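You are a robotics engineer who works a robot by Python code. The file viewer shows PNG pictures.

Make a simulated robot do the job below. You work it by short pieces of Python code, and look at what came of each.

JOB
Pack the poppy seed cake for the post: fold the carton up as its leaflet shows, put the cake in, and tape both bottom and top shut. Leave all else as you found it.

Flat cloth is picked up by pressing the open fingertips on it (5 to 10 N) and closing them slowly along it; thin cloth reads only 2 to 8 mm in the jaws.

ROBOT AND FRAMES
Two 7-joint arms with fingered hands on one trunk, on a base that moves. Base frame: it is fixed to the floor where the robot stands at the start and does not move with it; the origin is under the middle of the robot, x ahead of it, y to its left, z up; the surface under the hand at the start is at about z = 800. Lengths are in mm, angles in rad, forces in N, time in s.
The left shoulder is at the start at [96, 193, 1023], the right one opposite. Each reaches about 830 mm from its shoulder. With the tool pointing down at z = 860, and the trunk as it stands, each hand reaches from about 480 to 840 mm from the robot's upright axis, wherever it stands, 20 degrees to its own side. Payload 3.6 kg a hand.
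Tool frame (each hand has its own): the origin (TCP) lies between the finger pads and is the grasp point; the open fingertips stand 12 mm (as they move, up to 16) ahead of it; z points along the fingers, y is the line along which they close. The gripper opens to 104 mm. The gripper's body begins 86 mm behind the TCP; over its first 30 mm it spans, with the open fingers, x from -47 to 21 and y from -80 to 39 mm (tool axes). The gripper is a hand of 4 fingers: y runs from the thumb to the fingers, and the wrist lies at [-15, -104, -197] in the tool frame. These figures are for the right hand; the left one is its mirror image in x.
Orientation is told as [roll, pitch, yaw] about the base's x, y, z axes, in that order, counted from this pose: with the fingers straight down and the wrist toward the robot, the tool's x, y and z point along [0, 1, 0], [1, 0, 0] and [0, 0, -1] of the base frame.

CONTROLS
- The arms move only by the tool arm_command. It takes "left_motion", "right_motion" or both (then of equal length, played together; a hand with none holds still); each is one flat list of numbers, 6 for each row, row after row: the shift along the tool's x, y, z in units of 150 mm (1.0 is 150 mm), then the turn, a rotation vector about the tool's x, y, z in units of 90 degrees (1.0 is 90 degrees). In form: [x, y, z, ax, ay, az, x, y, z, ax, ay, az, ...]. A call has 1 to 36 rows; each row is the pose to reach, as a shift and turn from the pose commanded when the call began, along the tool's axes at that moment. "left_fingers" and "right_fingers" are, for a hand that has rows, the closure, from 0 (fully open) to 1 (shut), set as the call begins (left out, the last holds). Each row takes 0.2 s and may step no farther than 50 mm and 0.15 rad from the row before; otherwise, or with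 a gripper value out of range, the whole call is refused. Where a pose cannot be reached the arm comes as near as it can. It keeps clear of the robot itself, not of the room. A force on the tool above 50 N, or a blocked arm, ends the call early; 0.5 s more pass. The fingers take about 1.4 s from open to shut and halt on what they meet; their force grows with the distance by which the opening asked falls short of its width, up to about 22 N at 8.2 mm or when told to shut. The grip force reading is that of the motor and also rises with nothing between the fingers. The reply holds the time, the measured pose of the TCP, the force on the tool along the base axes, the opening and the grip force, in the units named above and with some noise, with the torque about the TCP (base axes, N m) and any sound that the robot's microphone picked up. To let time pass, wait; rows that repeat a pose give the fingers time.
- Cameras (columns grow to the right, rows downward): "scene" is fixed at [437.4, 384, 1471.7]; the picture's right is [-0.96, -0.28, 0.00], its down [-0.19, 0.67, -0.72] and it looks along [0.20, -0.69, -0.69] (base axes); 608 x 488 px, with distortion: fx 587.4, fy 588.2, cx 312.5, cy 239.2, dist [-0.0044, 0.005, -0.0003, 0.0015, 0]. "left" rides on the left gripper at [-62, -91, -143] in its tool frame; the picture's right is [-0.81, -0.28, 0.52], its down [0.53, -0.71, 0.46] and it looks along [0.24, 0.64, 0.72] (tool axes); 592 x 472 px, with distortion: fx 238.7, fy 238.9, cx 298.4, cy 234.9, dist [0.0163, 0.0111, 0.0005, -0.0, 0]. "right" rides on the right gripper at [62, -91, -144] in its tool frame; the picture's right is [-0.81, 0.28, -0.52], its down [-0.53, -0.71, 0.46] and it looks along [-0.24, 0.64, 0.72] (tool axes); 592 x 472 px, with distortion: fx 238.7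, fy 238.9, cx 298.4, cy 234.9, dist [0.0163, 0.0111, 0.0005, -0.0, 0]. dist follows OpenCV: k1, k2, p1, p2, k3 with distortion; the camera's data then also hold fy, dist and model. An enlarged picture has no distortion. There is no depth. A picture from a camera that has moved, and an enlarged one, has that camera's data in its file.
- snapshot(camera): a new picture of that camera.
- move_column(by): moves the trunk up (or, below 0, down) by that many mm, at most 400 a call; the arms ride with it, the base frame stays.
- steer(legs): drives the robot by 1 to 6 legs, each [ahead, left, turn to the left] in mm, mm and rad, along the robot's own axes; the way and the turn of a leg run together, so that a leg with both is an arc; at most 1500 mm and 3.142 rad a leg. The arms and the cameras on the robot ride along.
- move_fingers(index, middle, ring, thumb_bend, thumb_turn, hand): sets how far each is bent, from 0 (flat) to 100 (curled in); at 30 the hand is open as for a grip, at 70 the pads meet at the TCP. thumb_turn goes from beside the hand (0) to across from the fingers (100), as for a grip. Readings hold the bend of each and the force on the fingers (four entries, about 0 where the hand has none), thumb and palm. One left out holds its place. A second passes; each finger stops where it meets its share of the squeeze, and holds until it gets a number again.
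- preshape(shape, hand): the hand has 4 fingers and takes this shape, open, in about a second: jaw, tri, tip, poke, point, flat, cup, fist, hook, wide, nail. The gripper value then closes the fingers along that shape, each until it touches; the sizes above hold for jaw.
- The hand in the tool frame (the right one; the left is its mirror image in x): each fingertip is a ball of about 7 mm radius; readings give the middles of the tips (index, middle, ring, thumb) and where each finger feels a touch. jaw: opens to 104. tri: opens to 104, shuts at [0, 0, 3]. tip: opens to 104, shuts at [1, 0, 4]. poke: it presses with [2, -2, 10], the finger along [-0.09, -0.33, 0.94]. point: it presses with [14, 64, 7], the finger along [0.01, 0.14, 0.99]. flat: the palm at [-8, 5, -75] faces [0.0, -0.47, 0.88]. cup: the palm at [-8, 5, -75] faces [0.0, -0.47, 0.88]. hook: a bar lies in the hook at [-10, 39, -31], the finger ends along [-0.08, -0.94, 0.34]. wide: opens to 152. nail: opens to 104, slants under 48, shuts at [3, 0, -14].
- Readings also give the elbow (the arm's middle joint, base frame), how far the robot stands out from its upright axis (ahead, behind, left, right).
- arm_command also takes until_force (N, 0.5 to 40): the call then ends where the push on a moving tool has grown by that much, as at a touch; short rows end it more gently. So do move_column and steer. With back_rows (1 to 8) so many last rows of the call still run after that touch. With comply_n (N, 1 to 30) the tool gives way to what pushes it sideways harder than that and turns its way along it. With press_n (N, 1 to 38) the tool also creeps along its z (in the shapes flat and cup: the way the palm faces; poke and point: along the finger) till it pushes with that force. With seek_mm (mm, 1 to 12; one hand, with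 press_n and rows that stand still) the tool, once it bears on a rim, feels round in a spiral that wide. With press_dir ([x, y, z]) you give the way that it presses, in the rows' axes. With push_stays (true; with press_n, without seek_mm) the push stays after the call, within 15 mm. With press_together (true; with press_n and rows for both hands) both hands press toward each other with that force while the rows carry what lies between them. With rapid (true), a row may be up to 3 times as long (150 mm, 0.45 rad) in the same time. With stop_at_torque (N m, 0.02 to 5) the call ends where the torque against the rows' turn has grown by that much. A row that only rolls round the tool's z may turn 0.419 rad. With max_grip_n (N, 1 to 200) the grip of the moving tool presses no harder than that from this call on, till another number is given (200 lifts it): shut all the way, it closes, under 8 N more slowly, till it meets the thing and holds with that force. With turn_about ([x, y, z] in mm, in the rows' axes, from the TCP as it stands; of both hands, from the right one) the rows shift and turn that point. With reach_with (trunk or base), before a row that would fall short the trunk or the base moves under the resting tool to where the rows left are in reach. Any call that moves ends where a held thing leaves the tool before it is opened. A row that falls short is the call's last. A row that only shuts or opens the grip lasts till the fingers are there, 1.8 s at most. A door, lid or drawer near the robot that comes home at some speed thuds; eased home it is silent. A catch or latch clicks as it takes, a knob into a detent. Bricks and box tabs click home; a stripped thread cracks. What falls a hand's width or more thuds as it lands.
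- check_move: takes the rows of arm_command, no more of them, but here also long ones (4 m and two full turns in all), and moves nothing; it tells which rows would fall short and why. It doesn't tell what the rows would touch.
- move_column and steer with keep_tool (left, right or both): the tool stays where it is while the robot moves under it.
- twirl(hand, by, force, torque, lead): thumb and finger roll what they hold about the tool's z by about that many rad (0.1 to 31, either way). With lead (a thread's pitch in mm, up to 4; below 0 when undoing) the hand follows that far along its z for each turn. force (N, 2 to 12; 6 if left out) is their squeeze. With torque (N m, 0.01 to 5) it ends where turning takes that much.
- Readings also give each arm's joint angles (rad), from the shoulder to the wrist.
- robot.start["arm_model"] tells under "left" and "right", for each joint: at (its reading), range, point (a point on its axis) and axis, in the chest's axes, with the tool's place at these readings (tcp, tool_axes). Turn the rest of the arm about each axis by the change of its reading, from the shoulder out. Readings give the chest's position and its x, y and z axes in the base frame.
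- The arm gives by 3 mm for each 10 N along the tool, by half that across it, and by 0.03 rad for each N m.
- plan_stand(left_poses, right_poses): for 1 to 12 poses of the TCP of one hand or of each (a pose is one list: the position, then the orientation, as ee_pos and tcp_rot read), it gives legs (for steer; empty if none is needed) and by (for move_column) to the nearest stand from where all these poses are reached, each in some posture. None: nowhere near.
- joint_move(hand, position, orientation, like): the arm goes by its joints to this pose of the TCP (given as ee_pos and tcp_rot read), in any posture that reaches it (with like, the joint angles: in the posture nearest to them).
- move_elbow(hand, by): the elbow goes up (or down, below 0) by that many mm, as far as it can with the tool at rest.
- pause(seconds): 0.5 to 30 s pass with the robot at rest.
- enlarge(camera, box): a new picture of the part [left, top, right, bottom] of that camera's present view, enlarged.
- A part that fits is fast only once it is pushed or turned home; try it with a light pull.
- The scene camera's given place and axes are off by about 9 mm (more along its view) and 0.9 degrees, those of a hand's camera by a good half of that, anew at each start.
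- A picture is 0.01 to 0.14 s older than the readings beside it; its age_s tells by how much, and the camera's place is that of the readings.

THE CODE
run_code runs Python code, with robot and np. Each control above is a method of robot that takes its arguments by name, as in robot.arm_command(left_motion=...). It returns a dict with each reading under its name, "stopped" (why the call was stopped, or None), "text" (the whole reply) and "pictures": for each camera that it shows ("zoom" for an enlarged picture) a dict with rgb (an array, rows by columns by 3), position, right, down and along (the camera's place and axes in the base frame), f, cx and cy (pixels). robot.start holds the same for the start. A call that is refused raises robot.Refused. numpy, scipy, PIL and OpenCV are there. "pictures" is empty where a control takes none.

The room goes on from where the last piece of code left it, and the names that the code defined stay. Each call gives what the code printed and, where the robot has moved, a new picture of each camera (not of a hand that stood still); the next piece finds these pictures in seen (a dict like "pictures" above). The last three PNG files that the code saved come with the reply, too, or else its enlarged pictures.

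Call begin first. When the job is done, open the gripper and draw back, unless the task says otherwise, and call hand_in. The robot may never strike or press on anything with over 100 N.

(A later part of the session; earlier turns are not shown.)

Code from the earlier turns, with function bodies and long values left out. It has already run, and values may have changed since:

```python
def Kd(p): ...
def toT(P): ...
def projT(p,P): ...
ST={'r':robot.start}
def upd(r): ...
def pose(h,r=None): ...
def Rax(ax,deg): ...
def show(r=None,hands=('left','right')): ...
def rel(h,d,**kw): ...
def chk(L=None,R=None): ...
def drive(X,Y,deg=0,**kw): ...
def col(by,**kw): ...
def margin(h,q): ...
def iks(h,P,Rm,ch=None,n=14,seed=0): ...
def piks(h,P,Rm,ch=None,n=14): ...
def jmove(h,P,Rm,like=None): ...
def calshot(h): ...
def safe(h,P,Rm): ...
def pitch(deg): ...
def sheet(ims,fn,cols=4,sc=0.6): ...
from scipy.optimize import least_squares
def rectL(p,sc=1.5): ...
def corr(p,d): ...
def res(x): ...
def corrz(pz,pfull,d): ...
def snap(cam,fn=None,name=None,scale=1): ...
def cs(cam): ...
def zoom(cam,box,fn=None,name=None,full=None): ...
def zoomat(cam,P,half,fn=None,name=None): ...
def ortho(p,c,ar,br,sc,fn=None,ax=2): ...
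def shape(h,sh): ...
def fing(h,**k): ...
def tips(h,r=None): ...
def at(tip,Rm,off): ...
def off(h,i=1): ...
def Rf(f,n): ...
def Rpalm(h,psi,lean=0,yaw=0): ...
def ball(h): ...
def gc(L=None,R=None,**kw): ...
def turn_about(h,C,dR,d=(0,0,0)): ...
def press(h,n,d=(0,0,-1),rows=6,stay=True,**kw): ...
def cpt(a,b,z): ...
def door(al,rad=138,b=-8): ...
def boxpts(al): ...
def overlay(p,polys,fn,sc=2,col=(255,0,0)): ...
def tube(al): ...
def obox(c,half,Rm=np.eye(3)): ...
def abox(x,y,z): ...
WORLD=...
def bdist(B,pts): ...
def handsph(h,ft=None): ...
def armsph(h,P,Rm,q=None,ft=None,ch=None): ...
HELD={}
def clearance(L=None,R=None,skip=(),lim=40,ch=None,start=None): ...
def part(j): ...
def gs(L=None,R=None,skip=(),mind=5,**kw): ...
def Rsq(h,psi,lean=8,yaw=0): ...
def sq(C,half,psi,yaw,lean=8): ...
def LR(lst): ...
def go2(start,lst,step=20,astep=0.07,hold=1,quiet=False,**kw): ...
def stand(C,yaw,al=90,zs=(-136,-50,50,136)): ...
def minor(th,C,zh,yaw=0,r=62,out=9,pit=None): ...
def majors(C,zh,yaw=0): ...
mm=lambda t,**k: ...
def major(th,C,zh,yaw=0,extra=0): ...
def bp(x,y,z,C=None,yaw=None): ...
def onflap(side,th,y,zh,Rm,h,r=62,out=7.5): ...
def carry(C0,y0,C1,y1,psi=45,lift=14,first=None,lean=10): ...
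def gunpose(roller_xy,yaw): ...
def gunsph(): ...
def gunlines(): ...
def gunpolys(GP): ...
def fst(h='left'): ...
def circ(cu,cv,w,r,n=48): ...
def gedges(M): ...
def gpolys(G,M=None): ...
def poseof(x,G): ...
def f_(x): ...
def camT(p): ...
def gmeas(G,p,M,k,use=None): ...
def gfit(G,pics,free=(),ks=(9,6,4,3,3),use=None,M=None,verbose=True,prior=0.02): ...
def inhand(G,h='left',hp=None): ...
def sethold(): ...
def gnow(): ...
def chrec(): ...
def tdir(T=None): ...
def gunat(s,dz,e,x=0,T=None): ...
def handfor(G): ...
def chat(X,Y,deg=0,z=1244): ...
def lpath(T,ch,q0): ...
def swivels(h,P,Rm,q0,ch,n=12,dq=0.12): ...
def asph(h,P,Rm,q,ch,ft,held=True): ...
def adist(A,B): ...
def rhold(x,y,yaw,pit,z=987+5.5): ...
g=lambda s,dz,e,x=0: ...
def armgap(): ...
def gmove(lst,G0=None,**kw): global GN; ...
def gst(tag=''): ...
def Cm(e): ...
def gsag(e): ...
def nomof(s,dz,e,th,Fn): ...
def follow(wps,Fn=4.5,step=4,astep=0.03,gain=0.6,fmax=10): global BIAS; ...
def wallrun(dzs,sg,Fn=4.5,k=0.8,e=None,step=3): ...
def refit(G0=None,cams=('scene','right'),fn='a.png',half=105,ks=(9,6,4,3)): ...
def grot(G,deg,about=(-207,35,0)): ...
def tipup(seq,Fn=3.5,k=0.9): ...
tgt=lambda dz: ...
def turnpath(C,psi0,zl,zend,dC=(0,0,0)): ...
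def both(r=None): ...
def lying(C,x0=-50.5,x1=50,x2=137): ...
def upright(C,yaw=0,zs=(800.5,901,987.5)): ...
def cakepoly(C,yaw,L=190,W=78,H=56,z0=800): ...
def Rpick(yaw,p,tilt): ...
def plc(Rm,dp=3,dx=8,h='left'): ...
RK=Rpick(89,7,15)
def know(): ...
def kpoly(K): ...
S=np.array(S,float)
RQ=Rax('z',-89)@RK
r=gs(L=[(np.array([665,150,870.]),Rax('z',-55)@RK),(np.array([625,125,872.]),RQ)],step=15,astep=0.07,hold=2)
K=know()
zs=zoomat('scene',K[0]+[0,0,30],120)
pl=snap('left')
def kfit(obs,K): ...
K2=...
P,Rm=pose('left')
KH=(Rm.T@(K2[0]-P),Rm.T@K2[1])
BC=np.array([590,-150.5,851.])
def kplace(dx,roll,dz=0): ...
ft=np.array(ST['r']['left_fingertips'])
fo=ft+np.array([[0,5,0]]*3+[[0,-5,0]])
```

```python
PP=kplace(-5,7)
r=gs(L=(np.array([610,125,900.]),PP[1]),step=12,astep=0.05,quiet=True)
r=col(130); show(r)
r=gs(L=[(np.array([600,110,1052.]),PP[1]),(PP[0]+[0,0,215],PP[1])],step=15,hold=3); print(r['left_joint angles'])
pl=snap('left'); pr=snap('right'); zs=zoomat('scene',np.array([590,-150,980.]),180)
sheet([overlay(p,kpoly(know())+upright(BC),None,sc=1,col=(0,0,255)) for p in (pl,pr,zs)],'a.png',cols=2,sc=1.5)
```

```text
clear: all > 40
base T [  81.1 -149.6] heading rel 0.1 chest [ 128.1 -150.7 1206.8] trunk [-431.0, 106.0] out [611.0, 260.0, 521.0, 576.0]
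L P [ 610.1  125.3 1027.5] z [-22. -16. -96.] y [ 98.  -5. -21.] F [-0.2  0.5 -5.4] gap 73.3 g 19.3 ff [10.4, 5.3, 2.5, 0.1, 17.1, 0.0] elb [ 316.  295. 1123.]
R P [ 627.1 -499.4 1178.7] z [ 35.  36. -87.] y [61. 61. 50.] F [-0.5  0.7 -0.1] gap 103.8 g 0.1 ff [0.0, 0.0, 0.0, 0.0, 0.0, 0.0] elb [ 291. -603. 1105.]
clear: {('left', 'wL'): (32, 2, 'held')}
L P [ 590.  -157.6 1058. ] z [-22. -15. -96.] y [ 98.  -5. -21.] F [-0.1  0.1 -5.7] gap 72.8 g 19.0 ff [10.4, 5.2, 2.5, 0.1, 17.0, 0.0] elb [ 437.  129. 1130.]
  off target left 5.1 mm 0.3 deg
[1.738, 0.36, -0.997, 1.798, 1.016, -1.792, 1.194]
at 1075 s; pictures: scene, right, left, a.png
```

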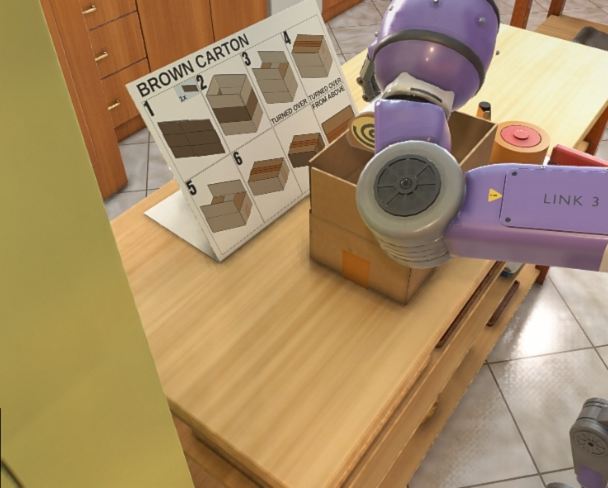

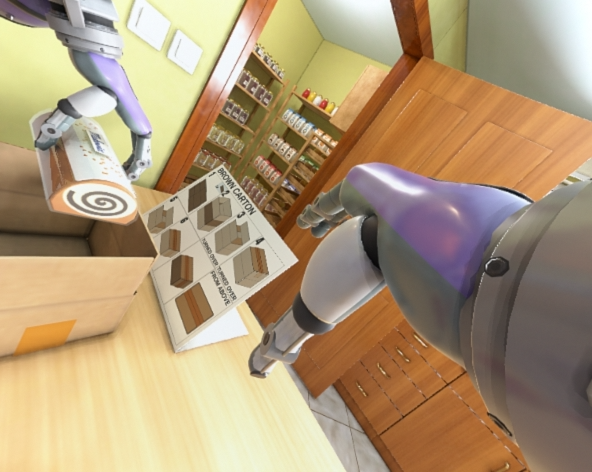

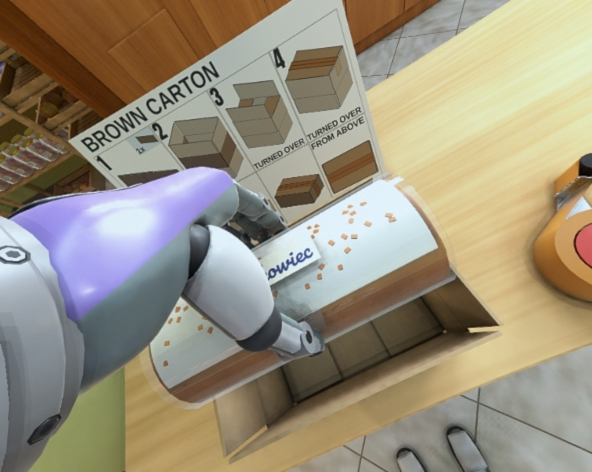

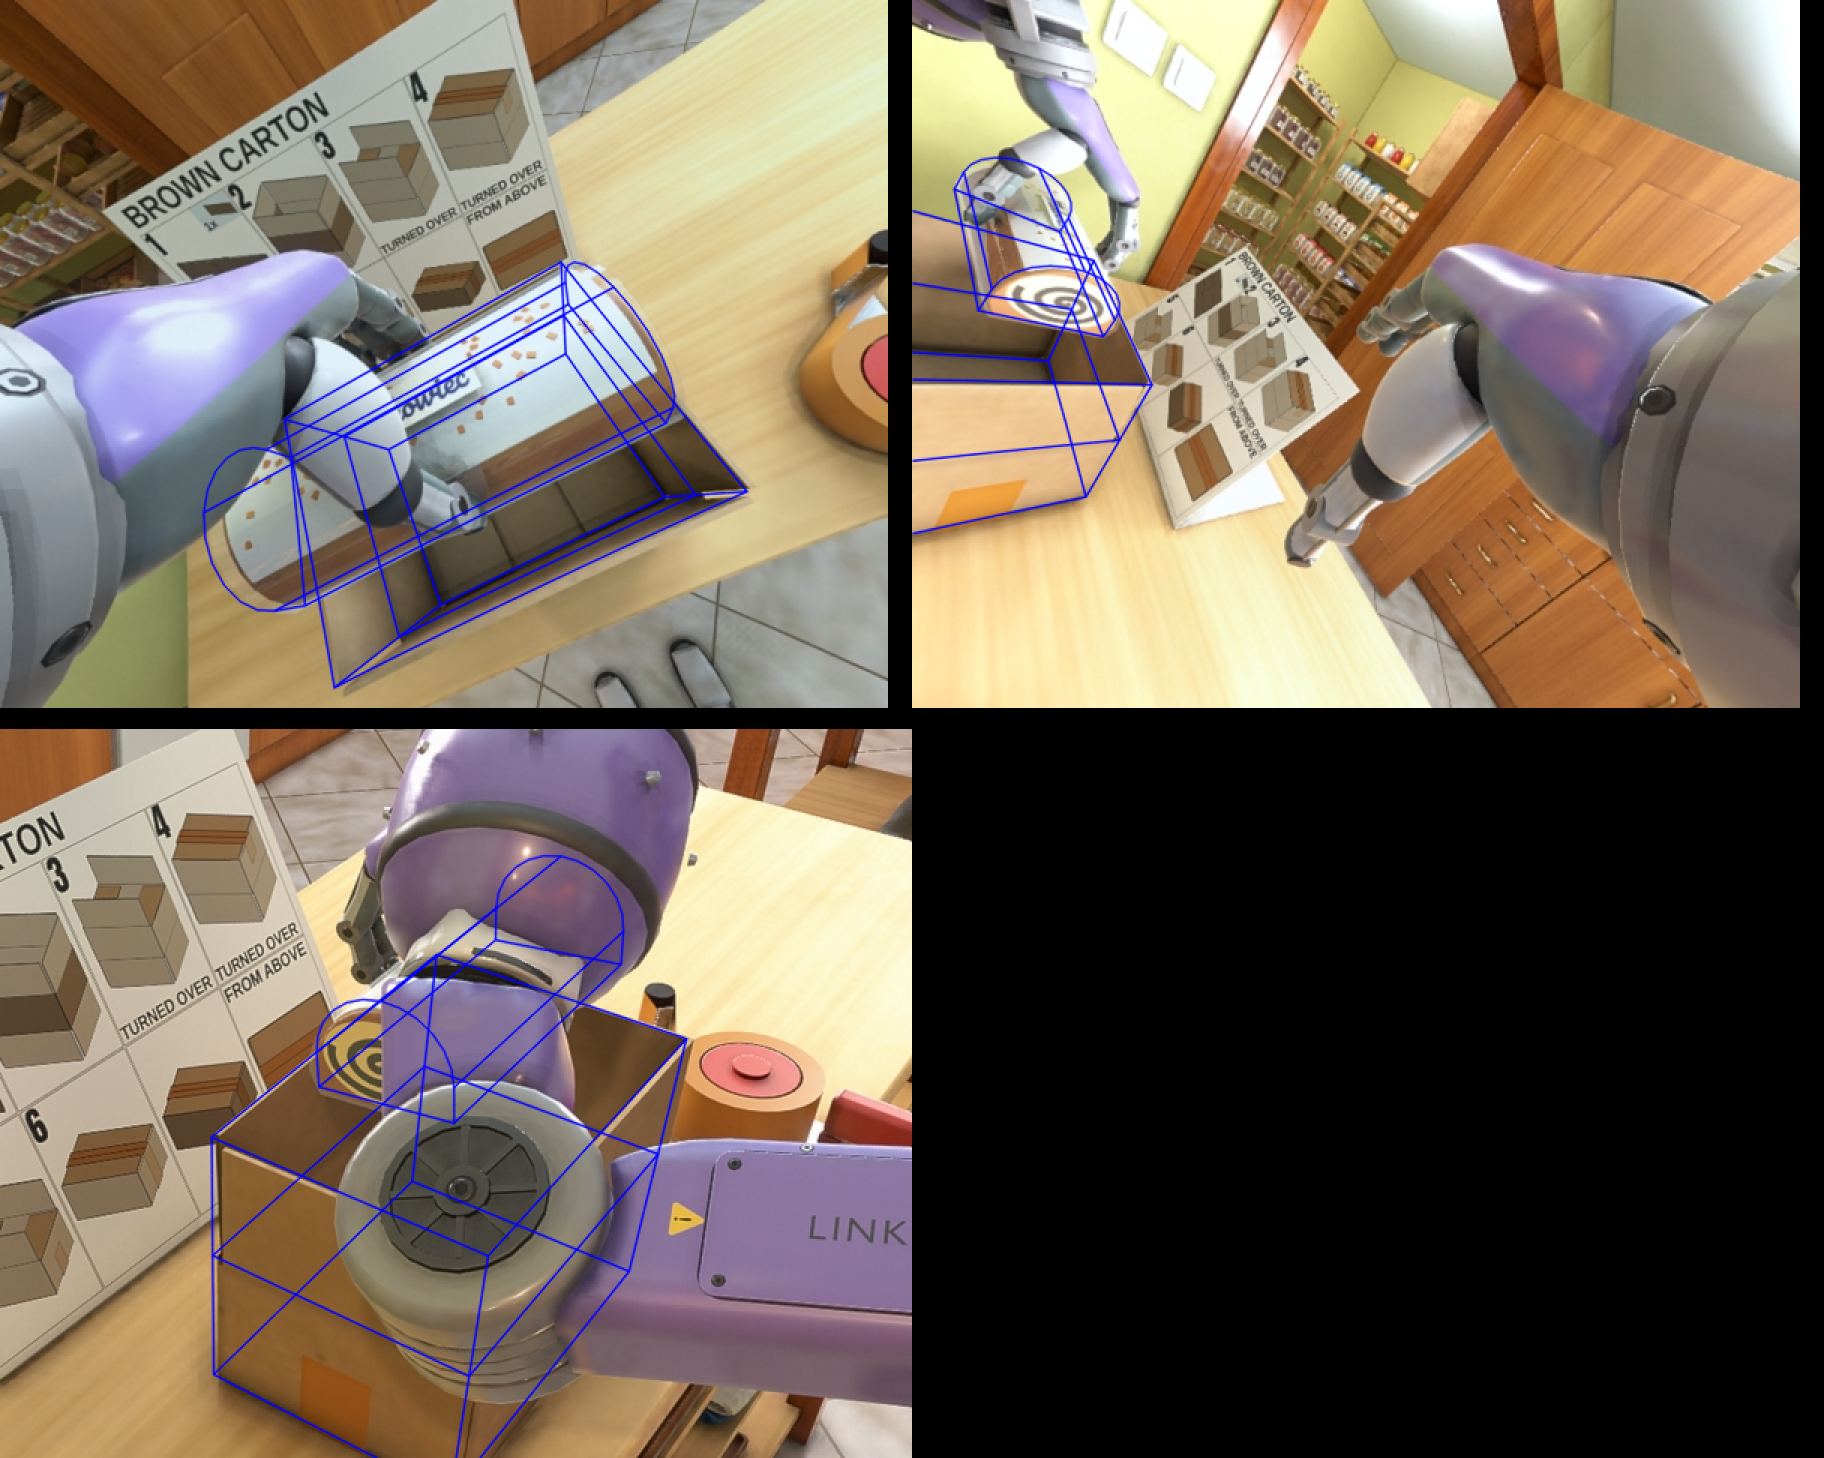

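```python
r=upd(robot.move_elbow(hand='left',by=110)); print(toT(r['left_elbow']),r['left_joint angles'],r['stopped'])
PP=kplace(-5,7); Rc=Rax('x',1.5)@PP[1]; PP=(PP[0],Rc)
def nowclear(h='left'):
    r=ST['r'];C_,rad=asph(h,*pose(h),np.array(r[h+'_joint angles']),None,None);o=[]
    for nm,B in WORLD.items():
        d=bdist(B,C_)-rad
        if d.min()<45:o.append((nm,round(d.min()),part(int(d.argmin()))))
    print(o)
r=gs(L=(PP[0]+[0,0,110],PP[1]),step=10,hold=1,until_force=3); nowclear()
pl=snap('left'); pr=snap('right')
sheet([overlay(p,kpoly(know()),None,sc=1,col=(0,0,255)) for p in (pl,pr)],'a.png',cols=2,sc=1.5)
```

```text
[ 432.7  164.1 1241.9] [2.152, 0.485, -1.541, 1.798, 1.337, -1.377, 1.36] None
clear: {('left', 'wN'): (32, 1, 'thumb'), ('left', 'wF'): (8, 1, 'finger'), ('left', 'wL'): (20, 1, 'held'), ('left', 'wR'): (20, 1, 'held')}
L P [ 589.9 -155.6  945.7] z [-22. -13. -97.] y [ 98.  -5. -21.] F [-0.4 -0.4 -5.7] gap 73.2 g 18.8 ff [10.3, 4.9, 2.1, 0.0, 16.2, 0.0] elb [ 437.  161. 1191.]
[('wN', 32, 'thumb'), ('wF', 8, 'finger'), ('wL', 20, 'held'), ('wR', 21, 'held')]
at 1081 s; pictures: scene, left, a.png
```

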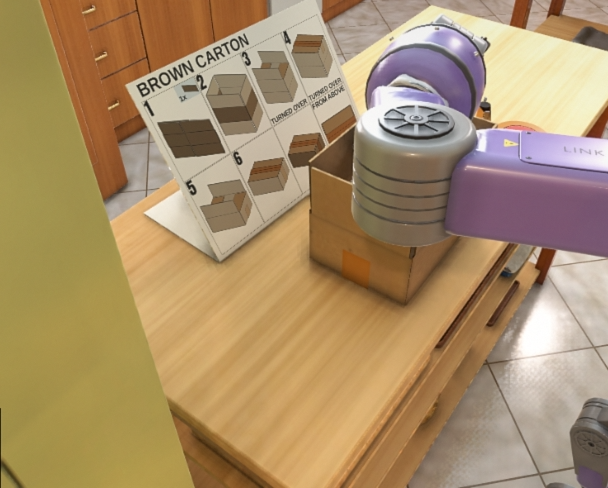

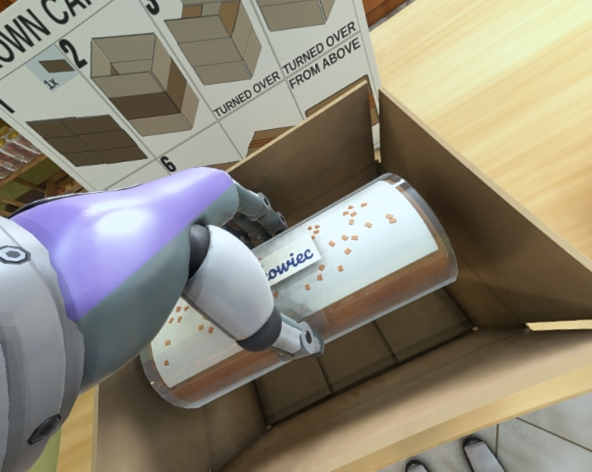

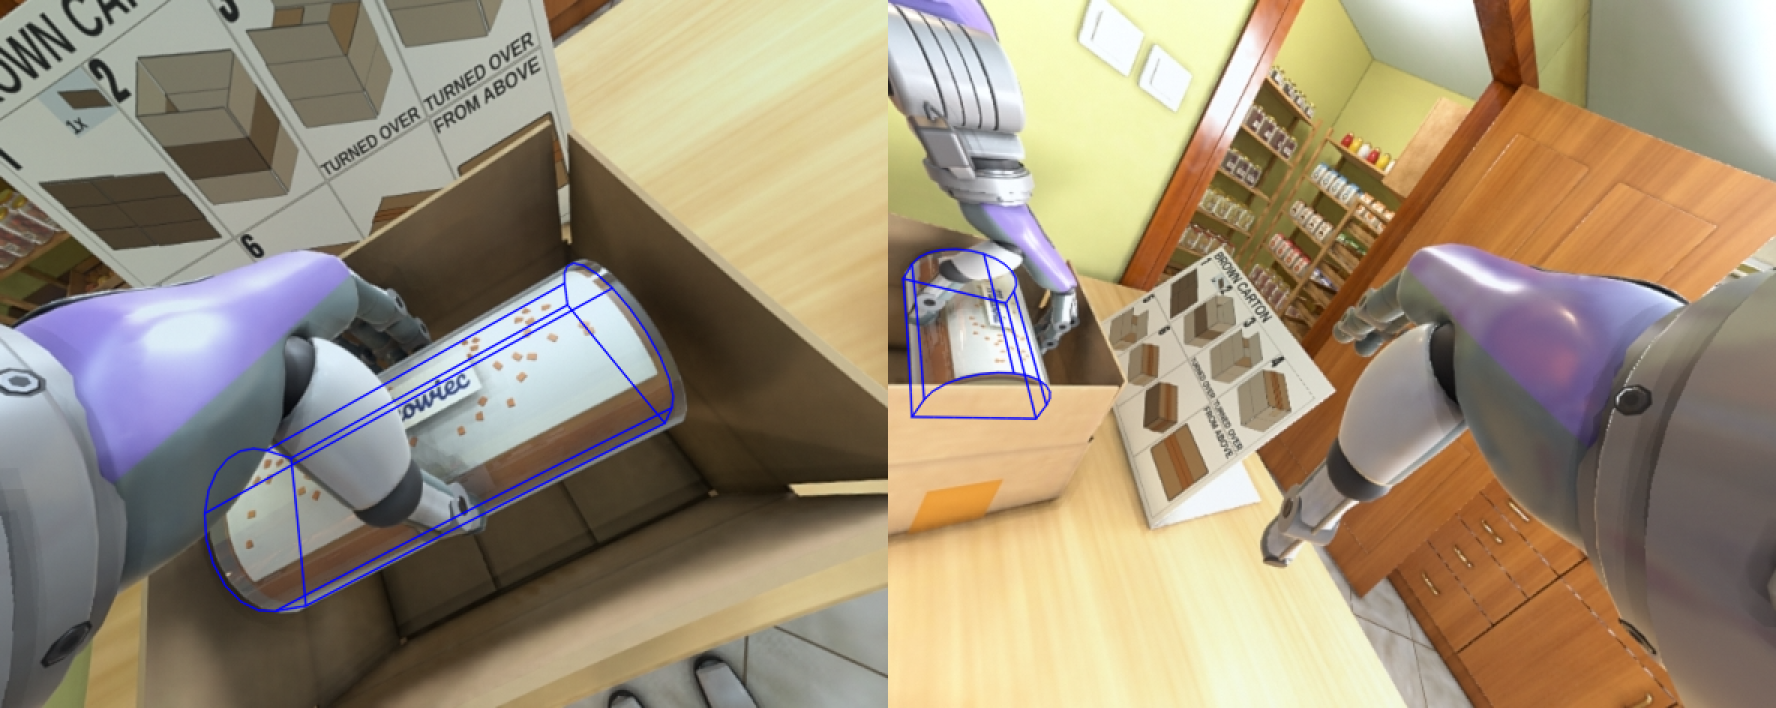

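```python
r=gc(L=(PP[0]+[0,0,40],PP[1]),step=6,hold=1,until_force=3); nowclear()
if not r['stopped']:
    r=gc(L=(PP[0]+[0,0,-8],PP[1]),step=2.5,hold=2,until_force=4.5); nowclear(); print(PP[0],know()[0])
pl=snap('left'); pr=snap('right')
sheet([overlay(p,upright(BC),None,sc=1,col=(0,0,255)) for p in (pl,pr)],'a.png',cols=2,sc=1.5)
```

```text
L P [ 591.5 -156.1  879. ] z [-22. -13. -97.] y [ 98.  -5. -21.] F [-0.9  0.  -6.8] gap 72.7 g 18.9 ff [10.5, 5.4, 2.7, 0.0, 17.2, 0.0] elb [ 432.  157. 1149.]
[('table', 45, 'held'), ('wN', 34, 'thumb'), ('wF', 7, 'finger'), ('wL', 20, 'held'), ('wR', 20, 'held')]
L P [ 591.8 -156.   840.4] z [-21. -13. -97.] y [ 98.  -4. -21.] F [-0.4  0.6 -4. ] gap 74.5 g 18.6 ff [10.2, 5.1, 2.3, 0.1, 16.4, 0.1] elb [ 433.  149. 1133.]
STOPPED: stopped in row 19 (left hand): the force on the tool changed by as much as was asked; the commanded pose now lies on the row's line, as far along as the tool got
  off target left 10.3 mm 0.4 deg
[('table', 6, 'held'), ('wN', 6, 'wrist'), ('wF', 6, 'finger'), ('wL', 20, 'held'), ('wR', 20, 'held')]
[ 590.2 -156.   838.2] [ 586.7 -149.7  813.3]
at 1089 s; pictures: scene, left, a.png
```

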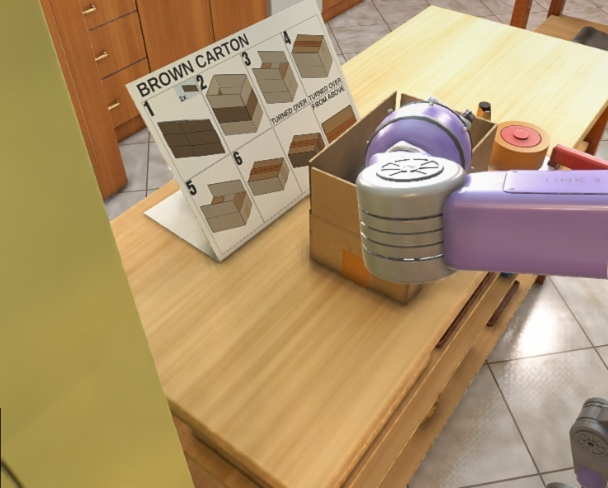

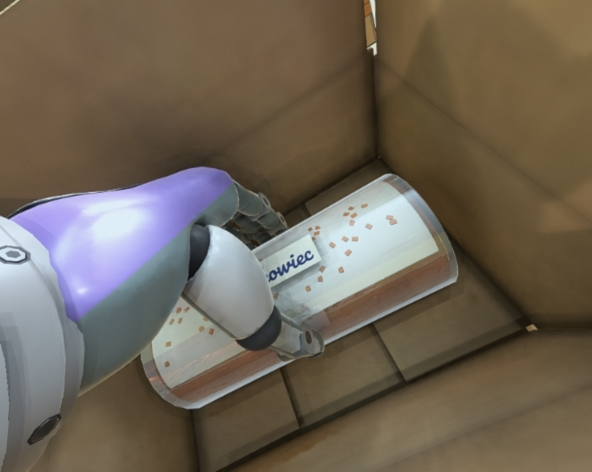

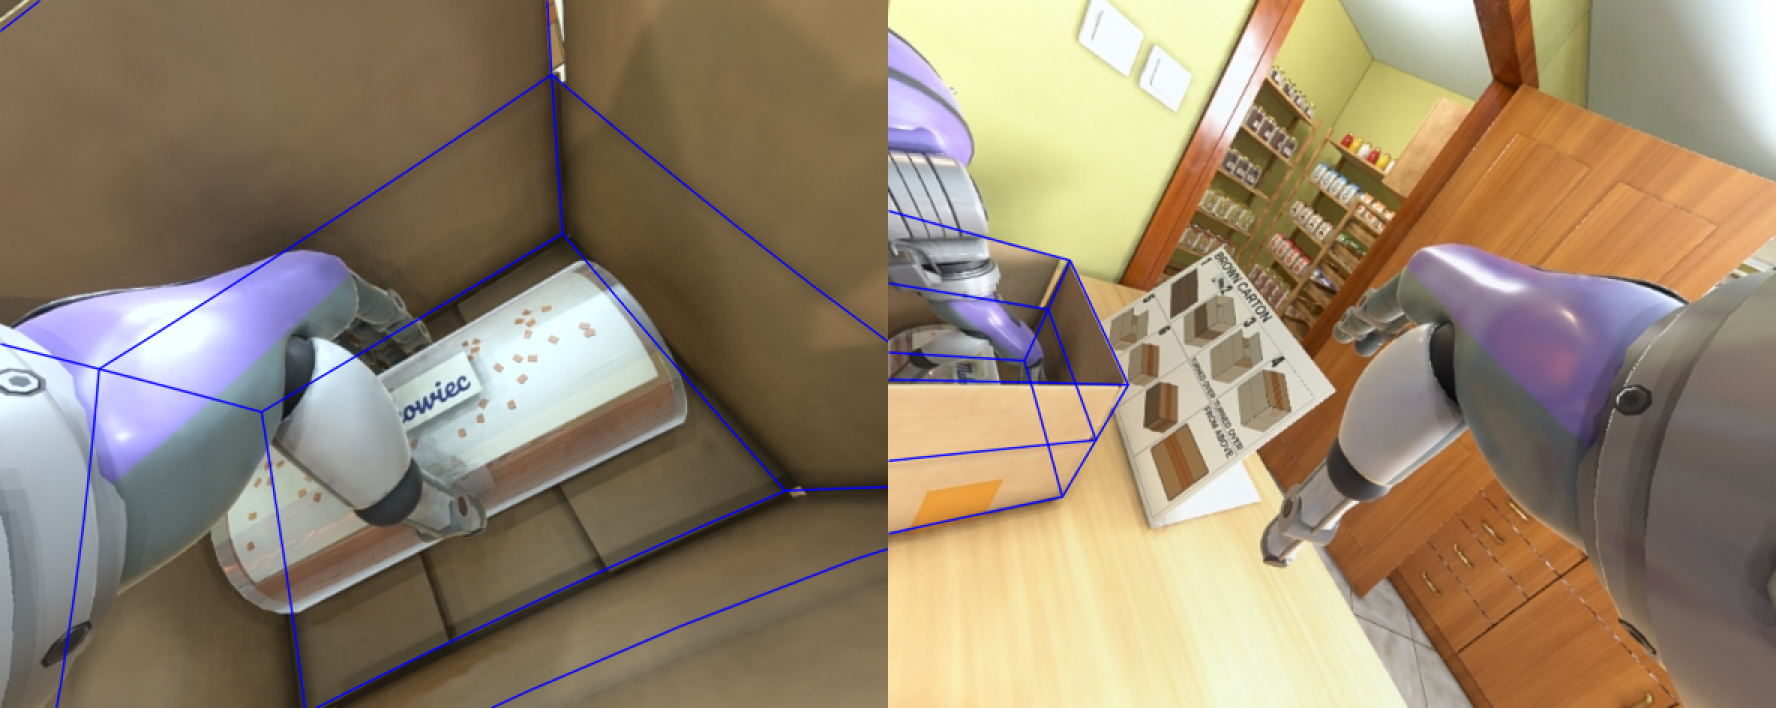

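```python
r=rel('left',[0,0,-3],step=1,hold=3); 
r=upd(robot.arm_command(left_motion=[0,0,0,0,0,0]*4,left_fingers=1.0,max_grip_n=3)); show(r,('left',))
r=upd(robot.arm_command(left_motion=[0,0,0,0,0,0]*4,left_fingers=0.15)); show(r,('left',)); fst(); print([l for l in r['text'].split('\n') if 'heard' in l])
pl=snap('left','a.png',scale=2)
```

```text
L P [ 590.5 -155.5  839.5] z [-21. -13. -97.] y [ 98.  -4. -20.] F [ 0.5 -0.7  2.3] gap 72.1 g 19.1 ff [10.9, 5.6, 2.6, 0.0, 17.4, 0.0] elb [ 436.  148. 1134.]
L P [ 590.2 -155.3  839.3] z [-21. -13. -97.] y [ 98.  -4. -21.] F [0.3 0.  2.3] gap 74.6 g 3.2 ff [2.4, 0.8, 0.5, 0.1, 2.9, 0.0] elb [ 436.  148. 1134.]
L P [ 589.7 -154.7  840.8] z [-22. -13. -97.] y [ 98.  -4. -21.] F [-0.9  0.1 -0.6] gap 86.6 g 0.1 ff [0.1, 0.0, 0.0, 0.1, 0.0, 0.0] elb [ 432.  150. 1131.]
left bend [36.0, 36.0, 36.0, 37.0, 98.0] ff [0.1, 0.0, 0.0, 0.1, 0.0, 0.0] F [-0.8, 0.4, -0.6] M [-0.01, 0.05, 0.0] t 1093.7
   tips [[-7.6, 51.1, 3.5], [10.6, 50.4, 3.7], [27.4, 52.1, 0.1], [0.3, -51.9, 3.0]] []
[]
at 1094 s; pictures: scene, left, a.png
```

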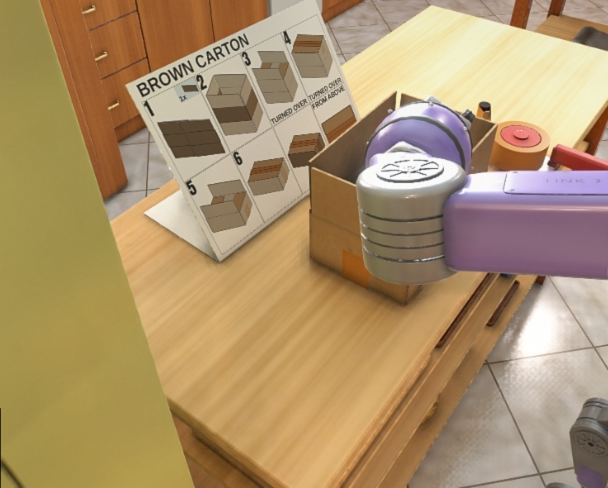

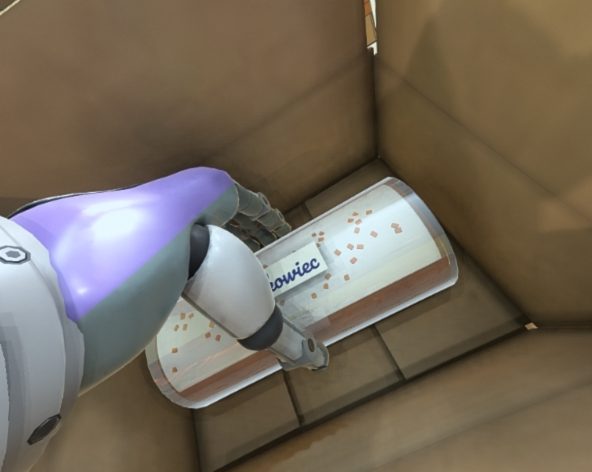

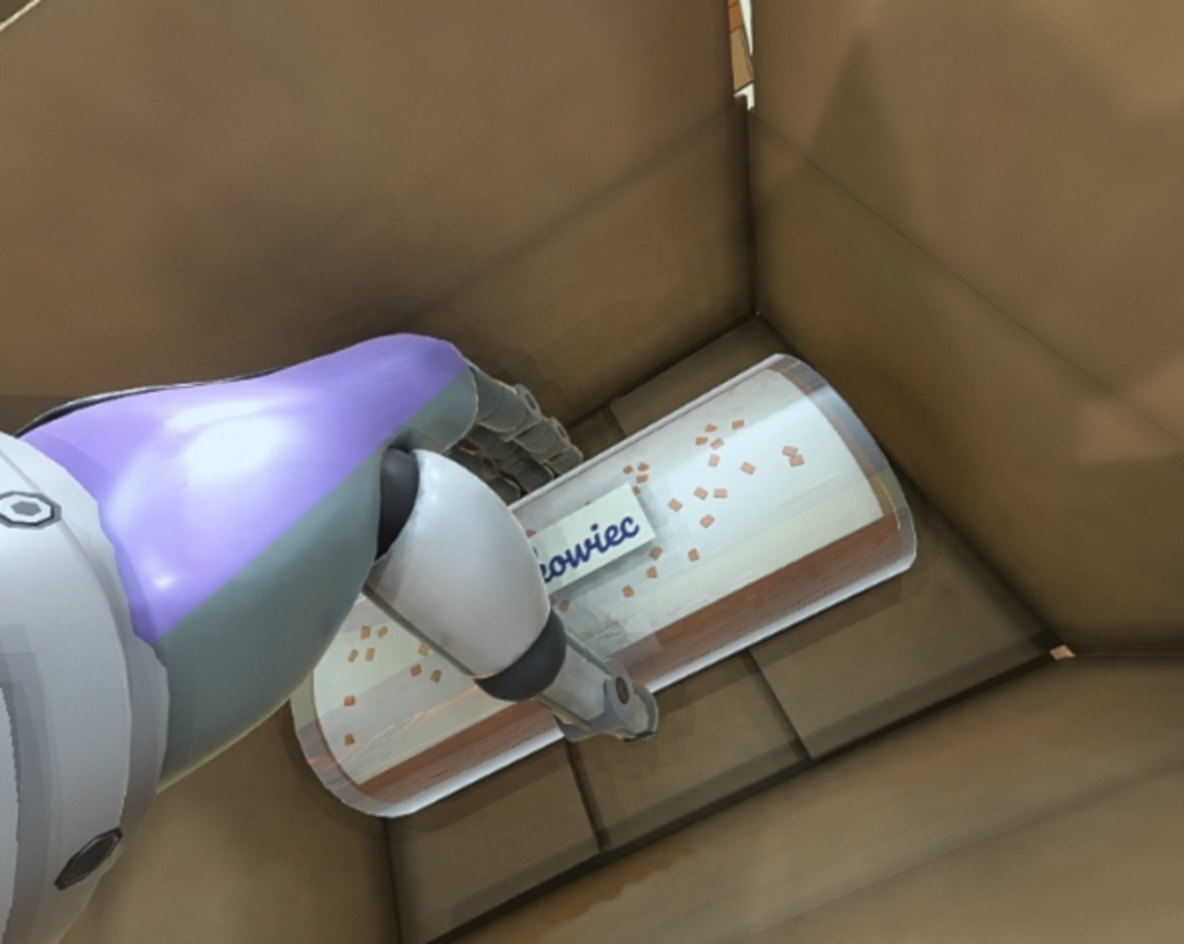

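```python
HELD.pop('left',None)
P,Rm=pose('left')
r=gc(L=[(P+[0,0,50],Rm),(P+[-4,0,215],Rm)],step=10,hold=1,max_grip_n=200)
pl=snap('left'); pr=snap('right')
KC=np.array([584.,-150.])
sheet([overlay(p,upright(BC)+cakepoly(KC,-90,L=198,W=82,H=59,z0=806),None,sc=1,col=(0,0,255)) for p in (pl,pr)],'a.png',cols=2,sc=1.5)
```

```text
L P [ 584.9 -156.  1053. ] z [-21. -13. -97.] y [ 98.  -4. -21.] F [-1.1  0.1 -0.5] gap 86.6 g 0.0 ff [0.0, 0.0, 0.0, 0.1, 0.0, 0.0] elb [ 427.  163. 1240.]
at 1099 s; pictures: scene, left, a.png
```

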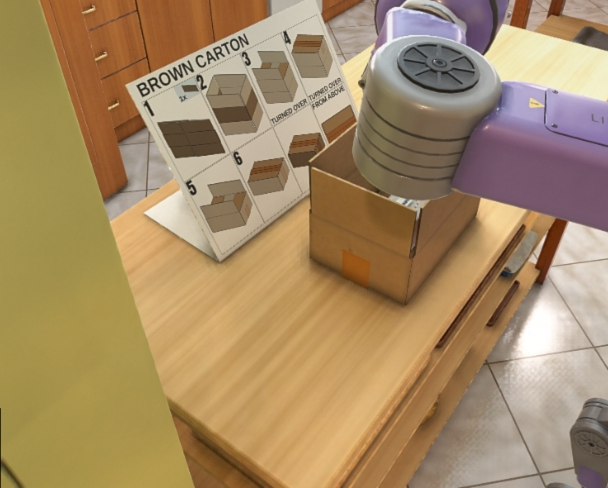

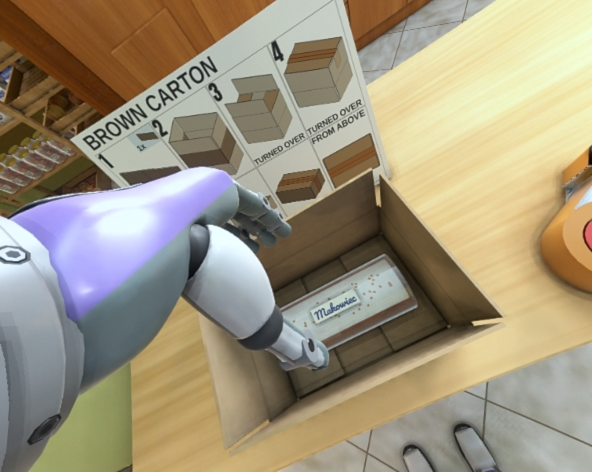

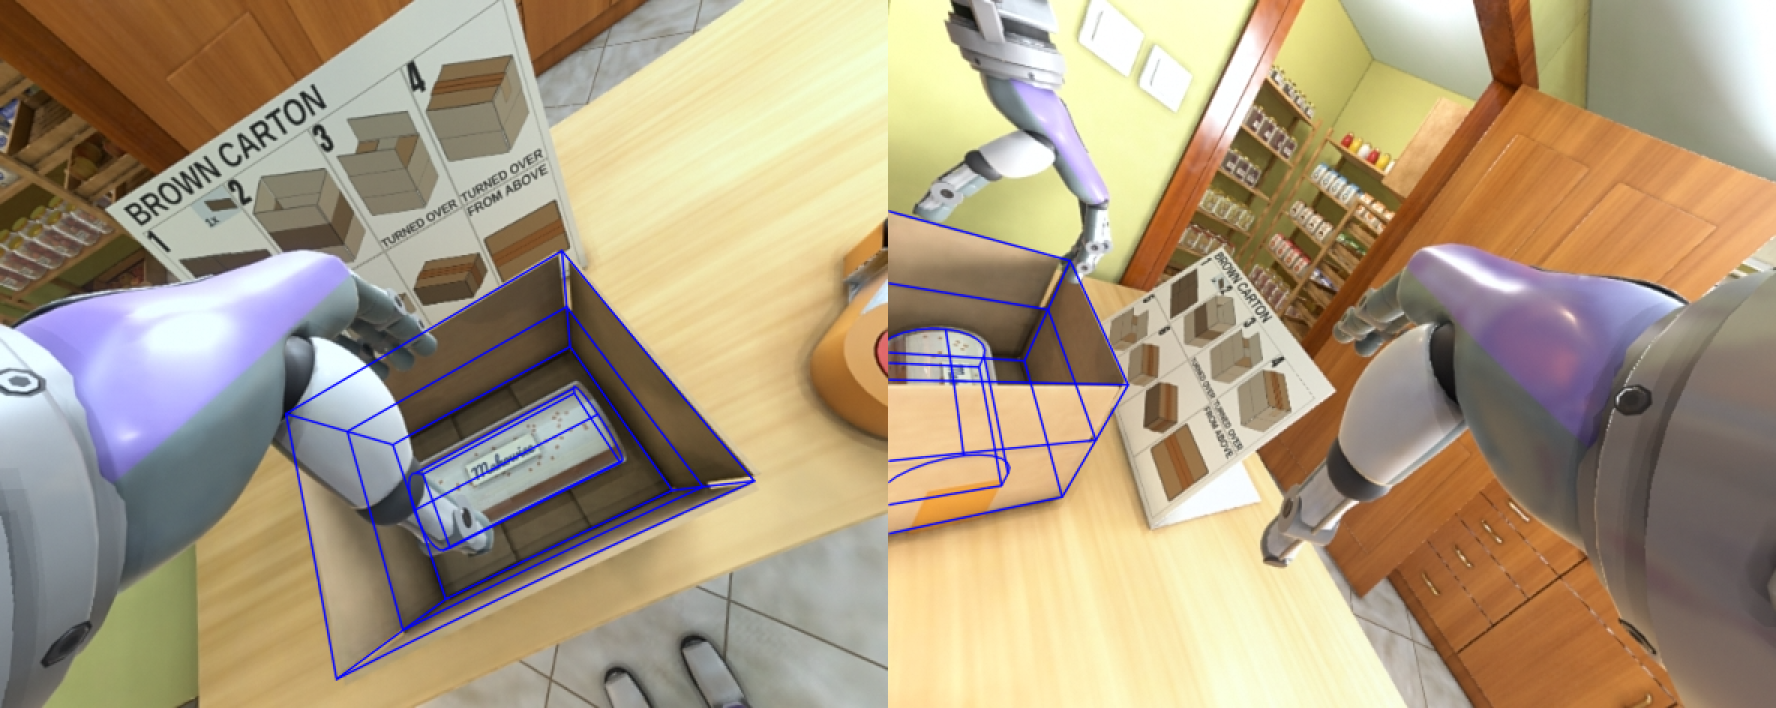

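```python
for nm in ('wN','wF','wL','wR'): WORLD.pop(nm,None)
WORLD['carton']=obox(np.array([590,-150.5,894.]),np.array([87.5,125.5,94.]))
r=gs(L=(np.array([590,40,1090.]),Rax('z',-45)@pitch(0)),step=30,astep=0.1,quiet=True)
shape('left','flat'); shape('right','flat')
r=drive(45,-150,0,keep_tool='both')
ZH=898.
m0=minor(0,BC,ZH,out=30,pit=-8); up={h:(m0[h][0]+[0,0,70],m0[h][1]) for h in m0}
arc=[minor(t,BC,ZH,pit=-8-18*t/112) for t in (0,15,30,45,60,75,90,100,110)]
clearance(**LR([up,m0]),lim=50); chk(**LR([up,m0]+arc))
majors(BC,901); clearance(**LR([up,m0]+arc),skip=('carton',),lim=50);
```

```text
clear: all > 40
base T [  48.7 -148.9] heading rel -0.1 chest [  91.3 -148.9 1204.2] trunk [-428.0, 108.0] out [665.0, 260.0, 509.0, 573.0]
clear: {('left', 'carton'): (19, 2, 'finger'), ('right', 'carton'): (19, 2, 'finger')}
every row is in reach
left fingertips at the last pose, as now bent (base frame): [[503.0, -275.0, 895.0], [523.0, -288.0, 886.0], [545.0, -288.0, 895.0], [482.0, -242.0, 933.0]]
right fingertips at the last pose, as now bent (base frame): [[458.0, -403.0, 891.0], [481.0, -404.0, 883.0], [499.0, -418.0, 891.0], [421.0, -412.0, 929.0]]
clear: {('left', 'majN'): (21, 6, 'thumb'), ('right', 'majN'): (23, 6, 'thumb')}
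at 1105 s; pictures: scene, right, left
```

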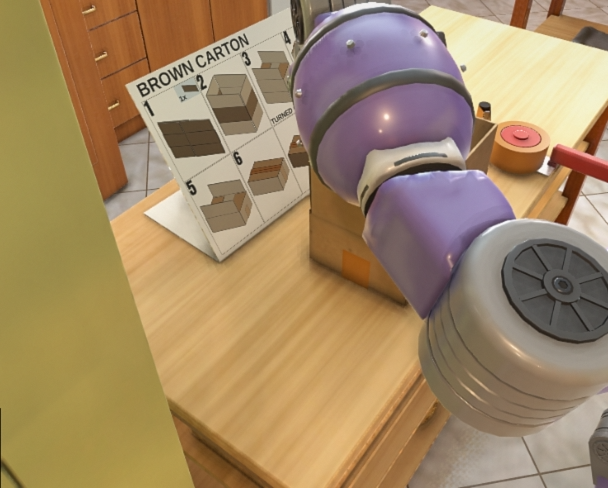

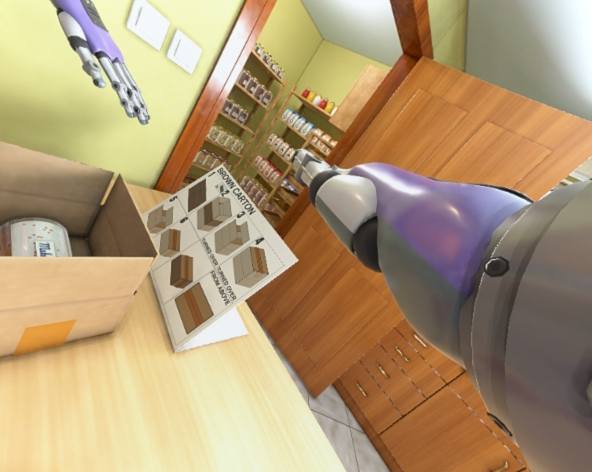

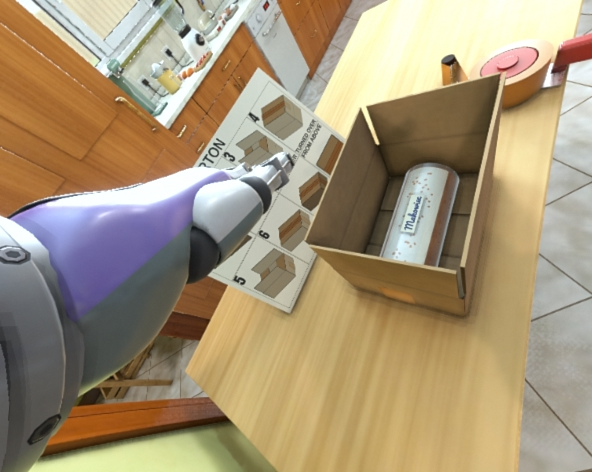

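```python
r=gs(**LR([up,m0]),step=25,astep=0.1,hold=1); nowclear('left'); nowclear('right')
r=go2(m0,arc[:4],step=6,hold=2,quiet=True); both()
r=go2(arc[3],arc[4:7],step=6,hold=3,quiet=True); both(); print(tips('left')[:3],tips('right')[:3])
zs=zoomat('scene',np.array([590,-150,920.]),170,'a.png')
```

```text
clear: {('left', 'carton'): (19, 2, 'finger'), ('right', 'carton'): (19, 2, 'finger')}
L P [570.8 108.6 955.7] z [ -1.  14. -99.] y [  7. -99. -14.] F [ 0.2  0.6 -0.6] gap 0.0 g 0.1 ff [0.1, 0.0, 0.0, 0.0, 0.0, 0.0] elb [ 308.  282. 1165.]
R P [ 572.2 -409.5  954. ] z [ -1. -14. -99.] y [  7.  99. -14.] F [ 0.5 -0.6 -0.2] gap 0.0 g 0.1 ff [0.0, 0.0, 0.0, 0.0, 0.0, 0.1] elb [ 315. -553. 1085.]
[('carton', 19, 'finger')]
[('carton', 19, 'finger')]
L [0.1 3.  1.4] [0.0, 3.1, 0.0, 0.1, 0.0, 0.1] R [-0.3 -3.2  1.5] [0.0, 2.5, 0.0, 0.1, 0.0, 0.0] [] 
L [-0.  -0.5  3.1] [0.0, 2.4, 0.0, 0.0, 0.0, 0.0] R [0.3 1.6 3.1] [0.0, 3.0, 0.0, 0.0, 0.0, 0.0] [] 
[[566.  -86.3 919. ]
 [590.2 -91.7 910.3]
 [610.2 -85.  918.5]] [[ 567.1 -215.5  917.6]
 [ 590.1 -210.6  908. ]
 [ 612.8 -218.4  915.9]]
at 1114 s; pictures: scene, right, left, a.png
```

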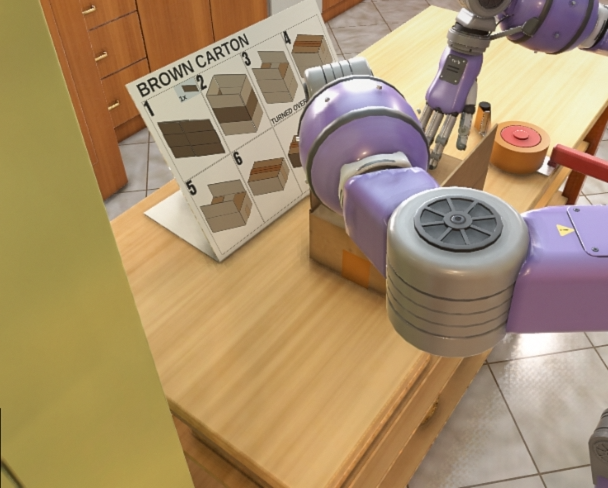

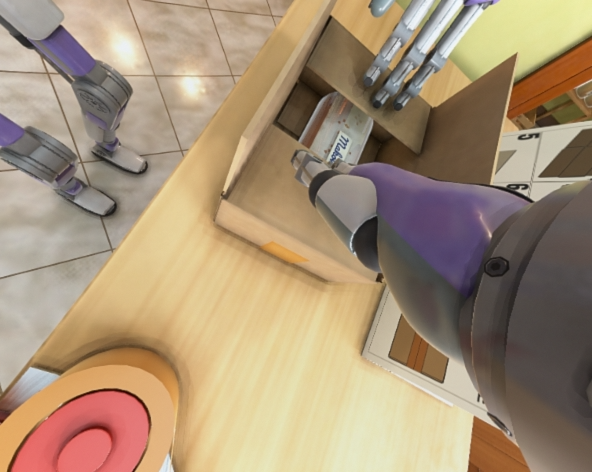

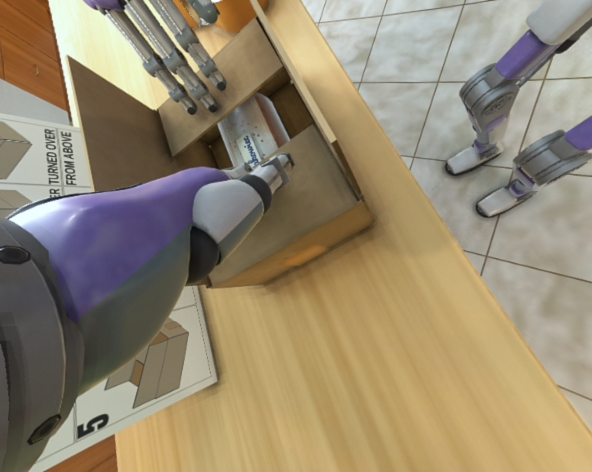

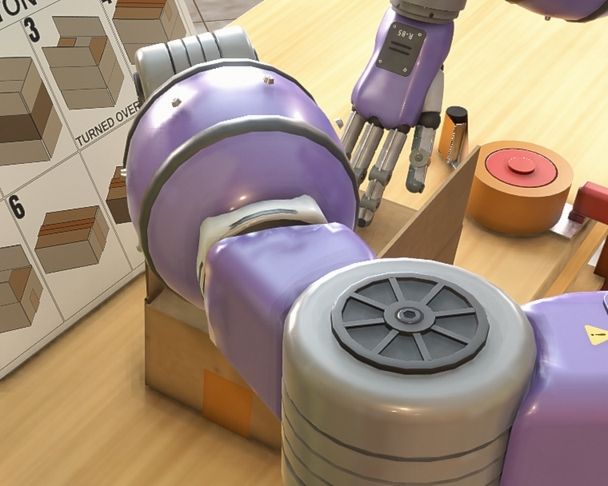

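```python
prev=arc[6]
for t in (100,106,111,115,118,121):
    nx=minor(t,BC,ZH,pit=-8-18*t/112); r=go2(prev,[nx],step=3,hold=3,quiet=True); prev=nx; print(t,end=' '); both()
    if max(np.linalg.norm(r['left_mean force']),np.linalg.norm(r['right_mean force']))>5.0: break
TM=t; print(tips('left')[1],tips('right')[1])
za_=zoomat('left',np.array([590,-170,880.]),70,'a.png'); zb_=zoomat('right',np.array([590,-130,880.]),70,'b.png')
```

```text
100 L [ 0.1 -0.4  2.7] [0.1, 2.7, 0.0, 0.0, 0.0, 0.1] R [0.8 1.2 2.6] [0.0, 2.5, 0.0, 0.0, 0.0, 0.1] [] 
106 L [ 0.3 -0.8  2.6] [0.0, 2.6, 0.0, 0.0, 0.0, 0.1] R [0.7 0.7 2.7] [0.0, 2.4, 0.0, 0.1, 0.0, 0.0] [] 
111 L [ 0.2 -0.5  2.6] [0.0, 2.4, 0.1, 0.0, 0.1, 0.0] R [0.1 0.4 2.6] [0.0, 2.7, 0.1, 0.0, 0.0, 0.1] [] 
115 L [ 0.7 -0.2  2.5] [0.0, 2.7, 0.0, 0.0, 0.0, 0.1] R [0.2 1.4 2.8] [0.1, 2.2, 0.0, 0.0, 0.0, 0.0] [] 
118 L [ 0.5 -0.6  2.2] [0.0, 2.1, 0.0, 0.0, 0.0, 0.0] R [-0.  -0.1  4.9] [0.1, 4.3, 0.0, 0.0, 0.0, 0.0] [] 
121 L [ 0.5 -1.1  3.1] [0.0, 4.0, 0.1, 0.0, 0.0, 0.0] R [-0.6  0.3  7.5] [0.0, 7.4, 0.1, 0.1, 0.0, 0.1] [] 
[590.9 -89.2 879.3] [ 590.9 -212.1  878.8]
at 1122 s; pictures: scene, right, left, a.png, b.png
```

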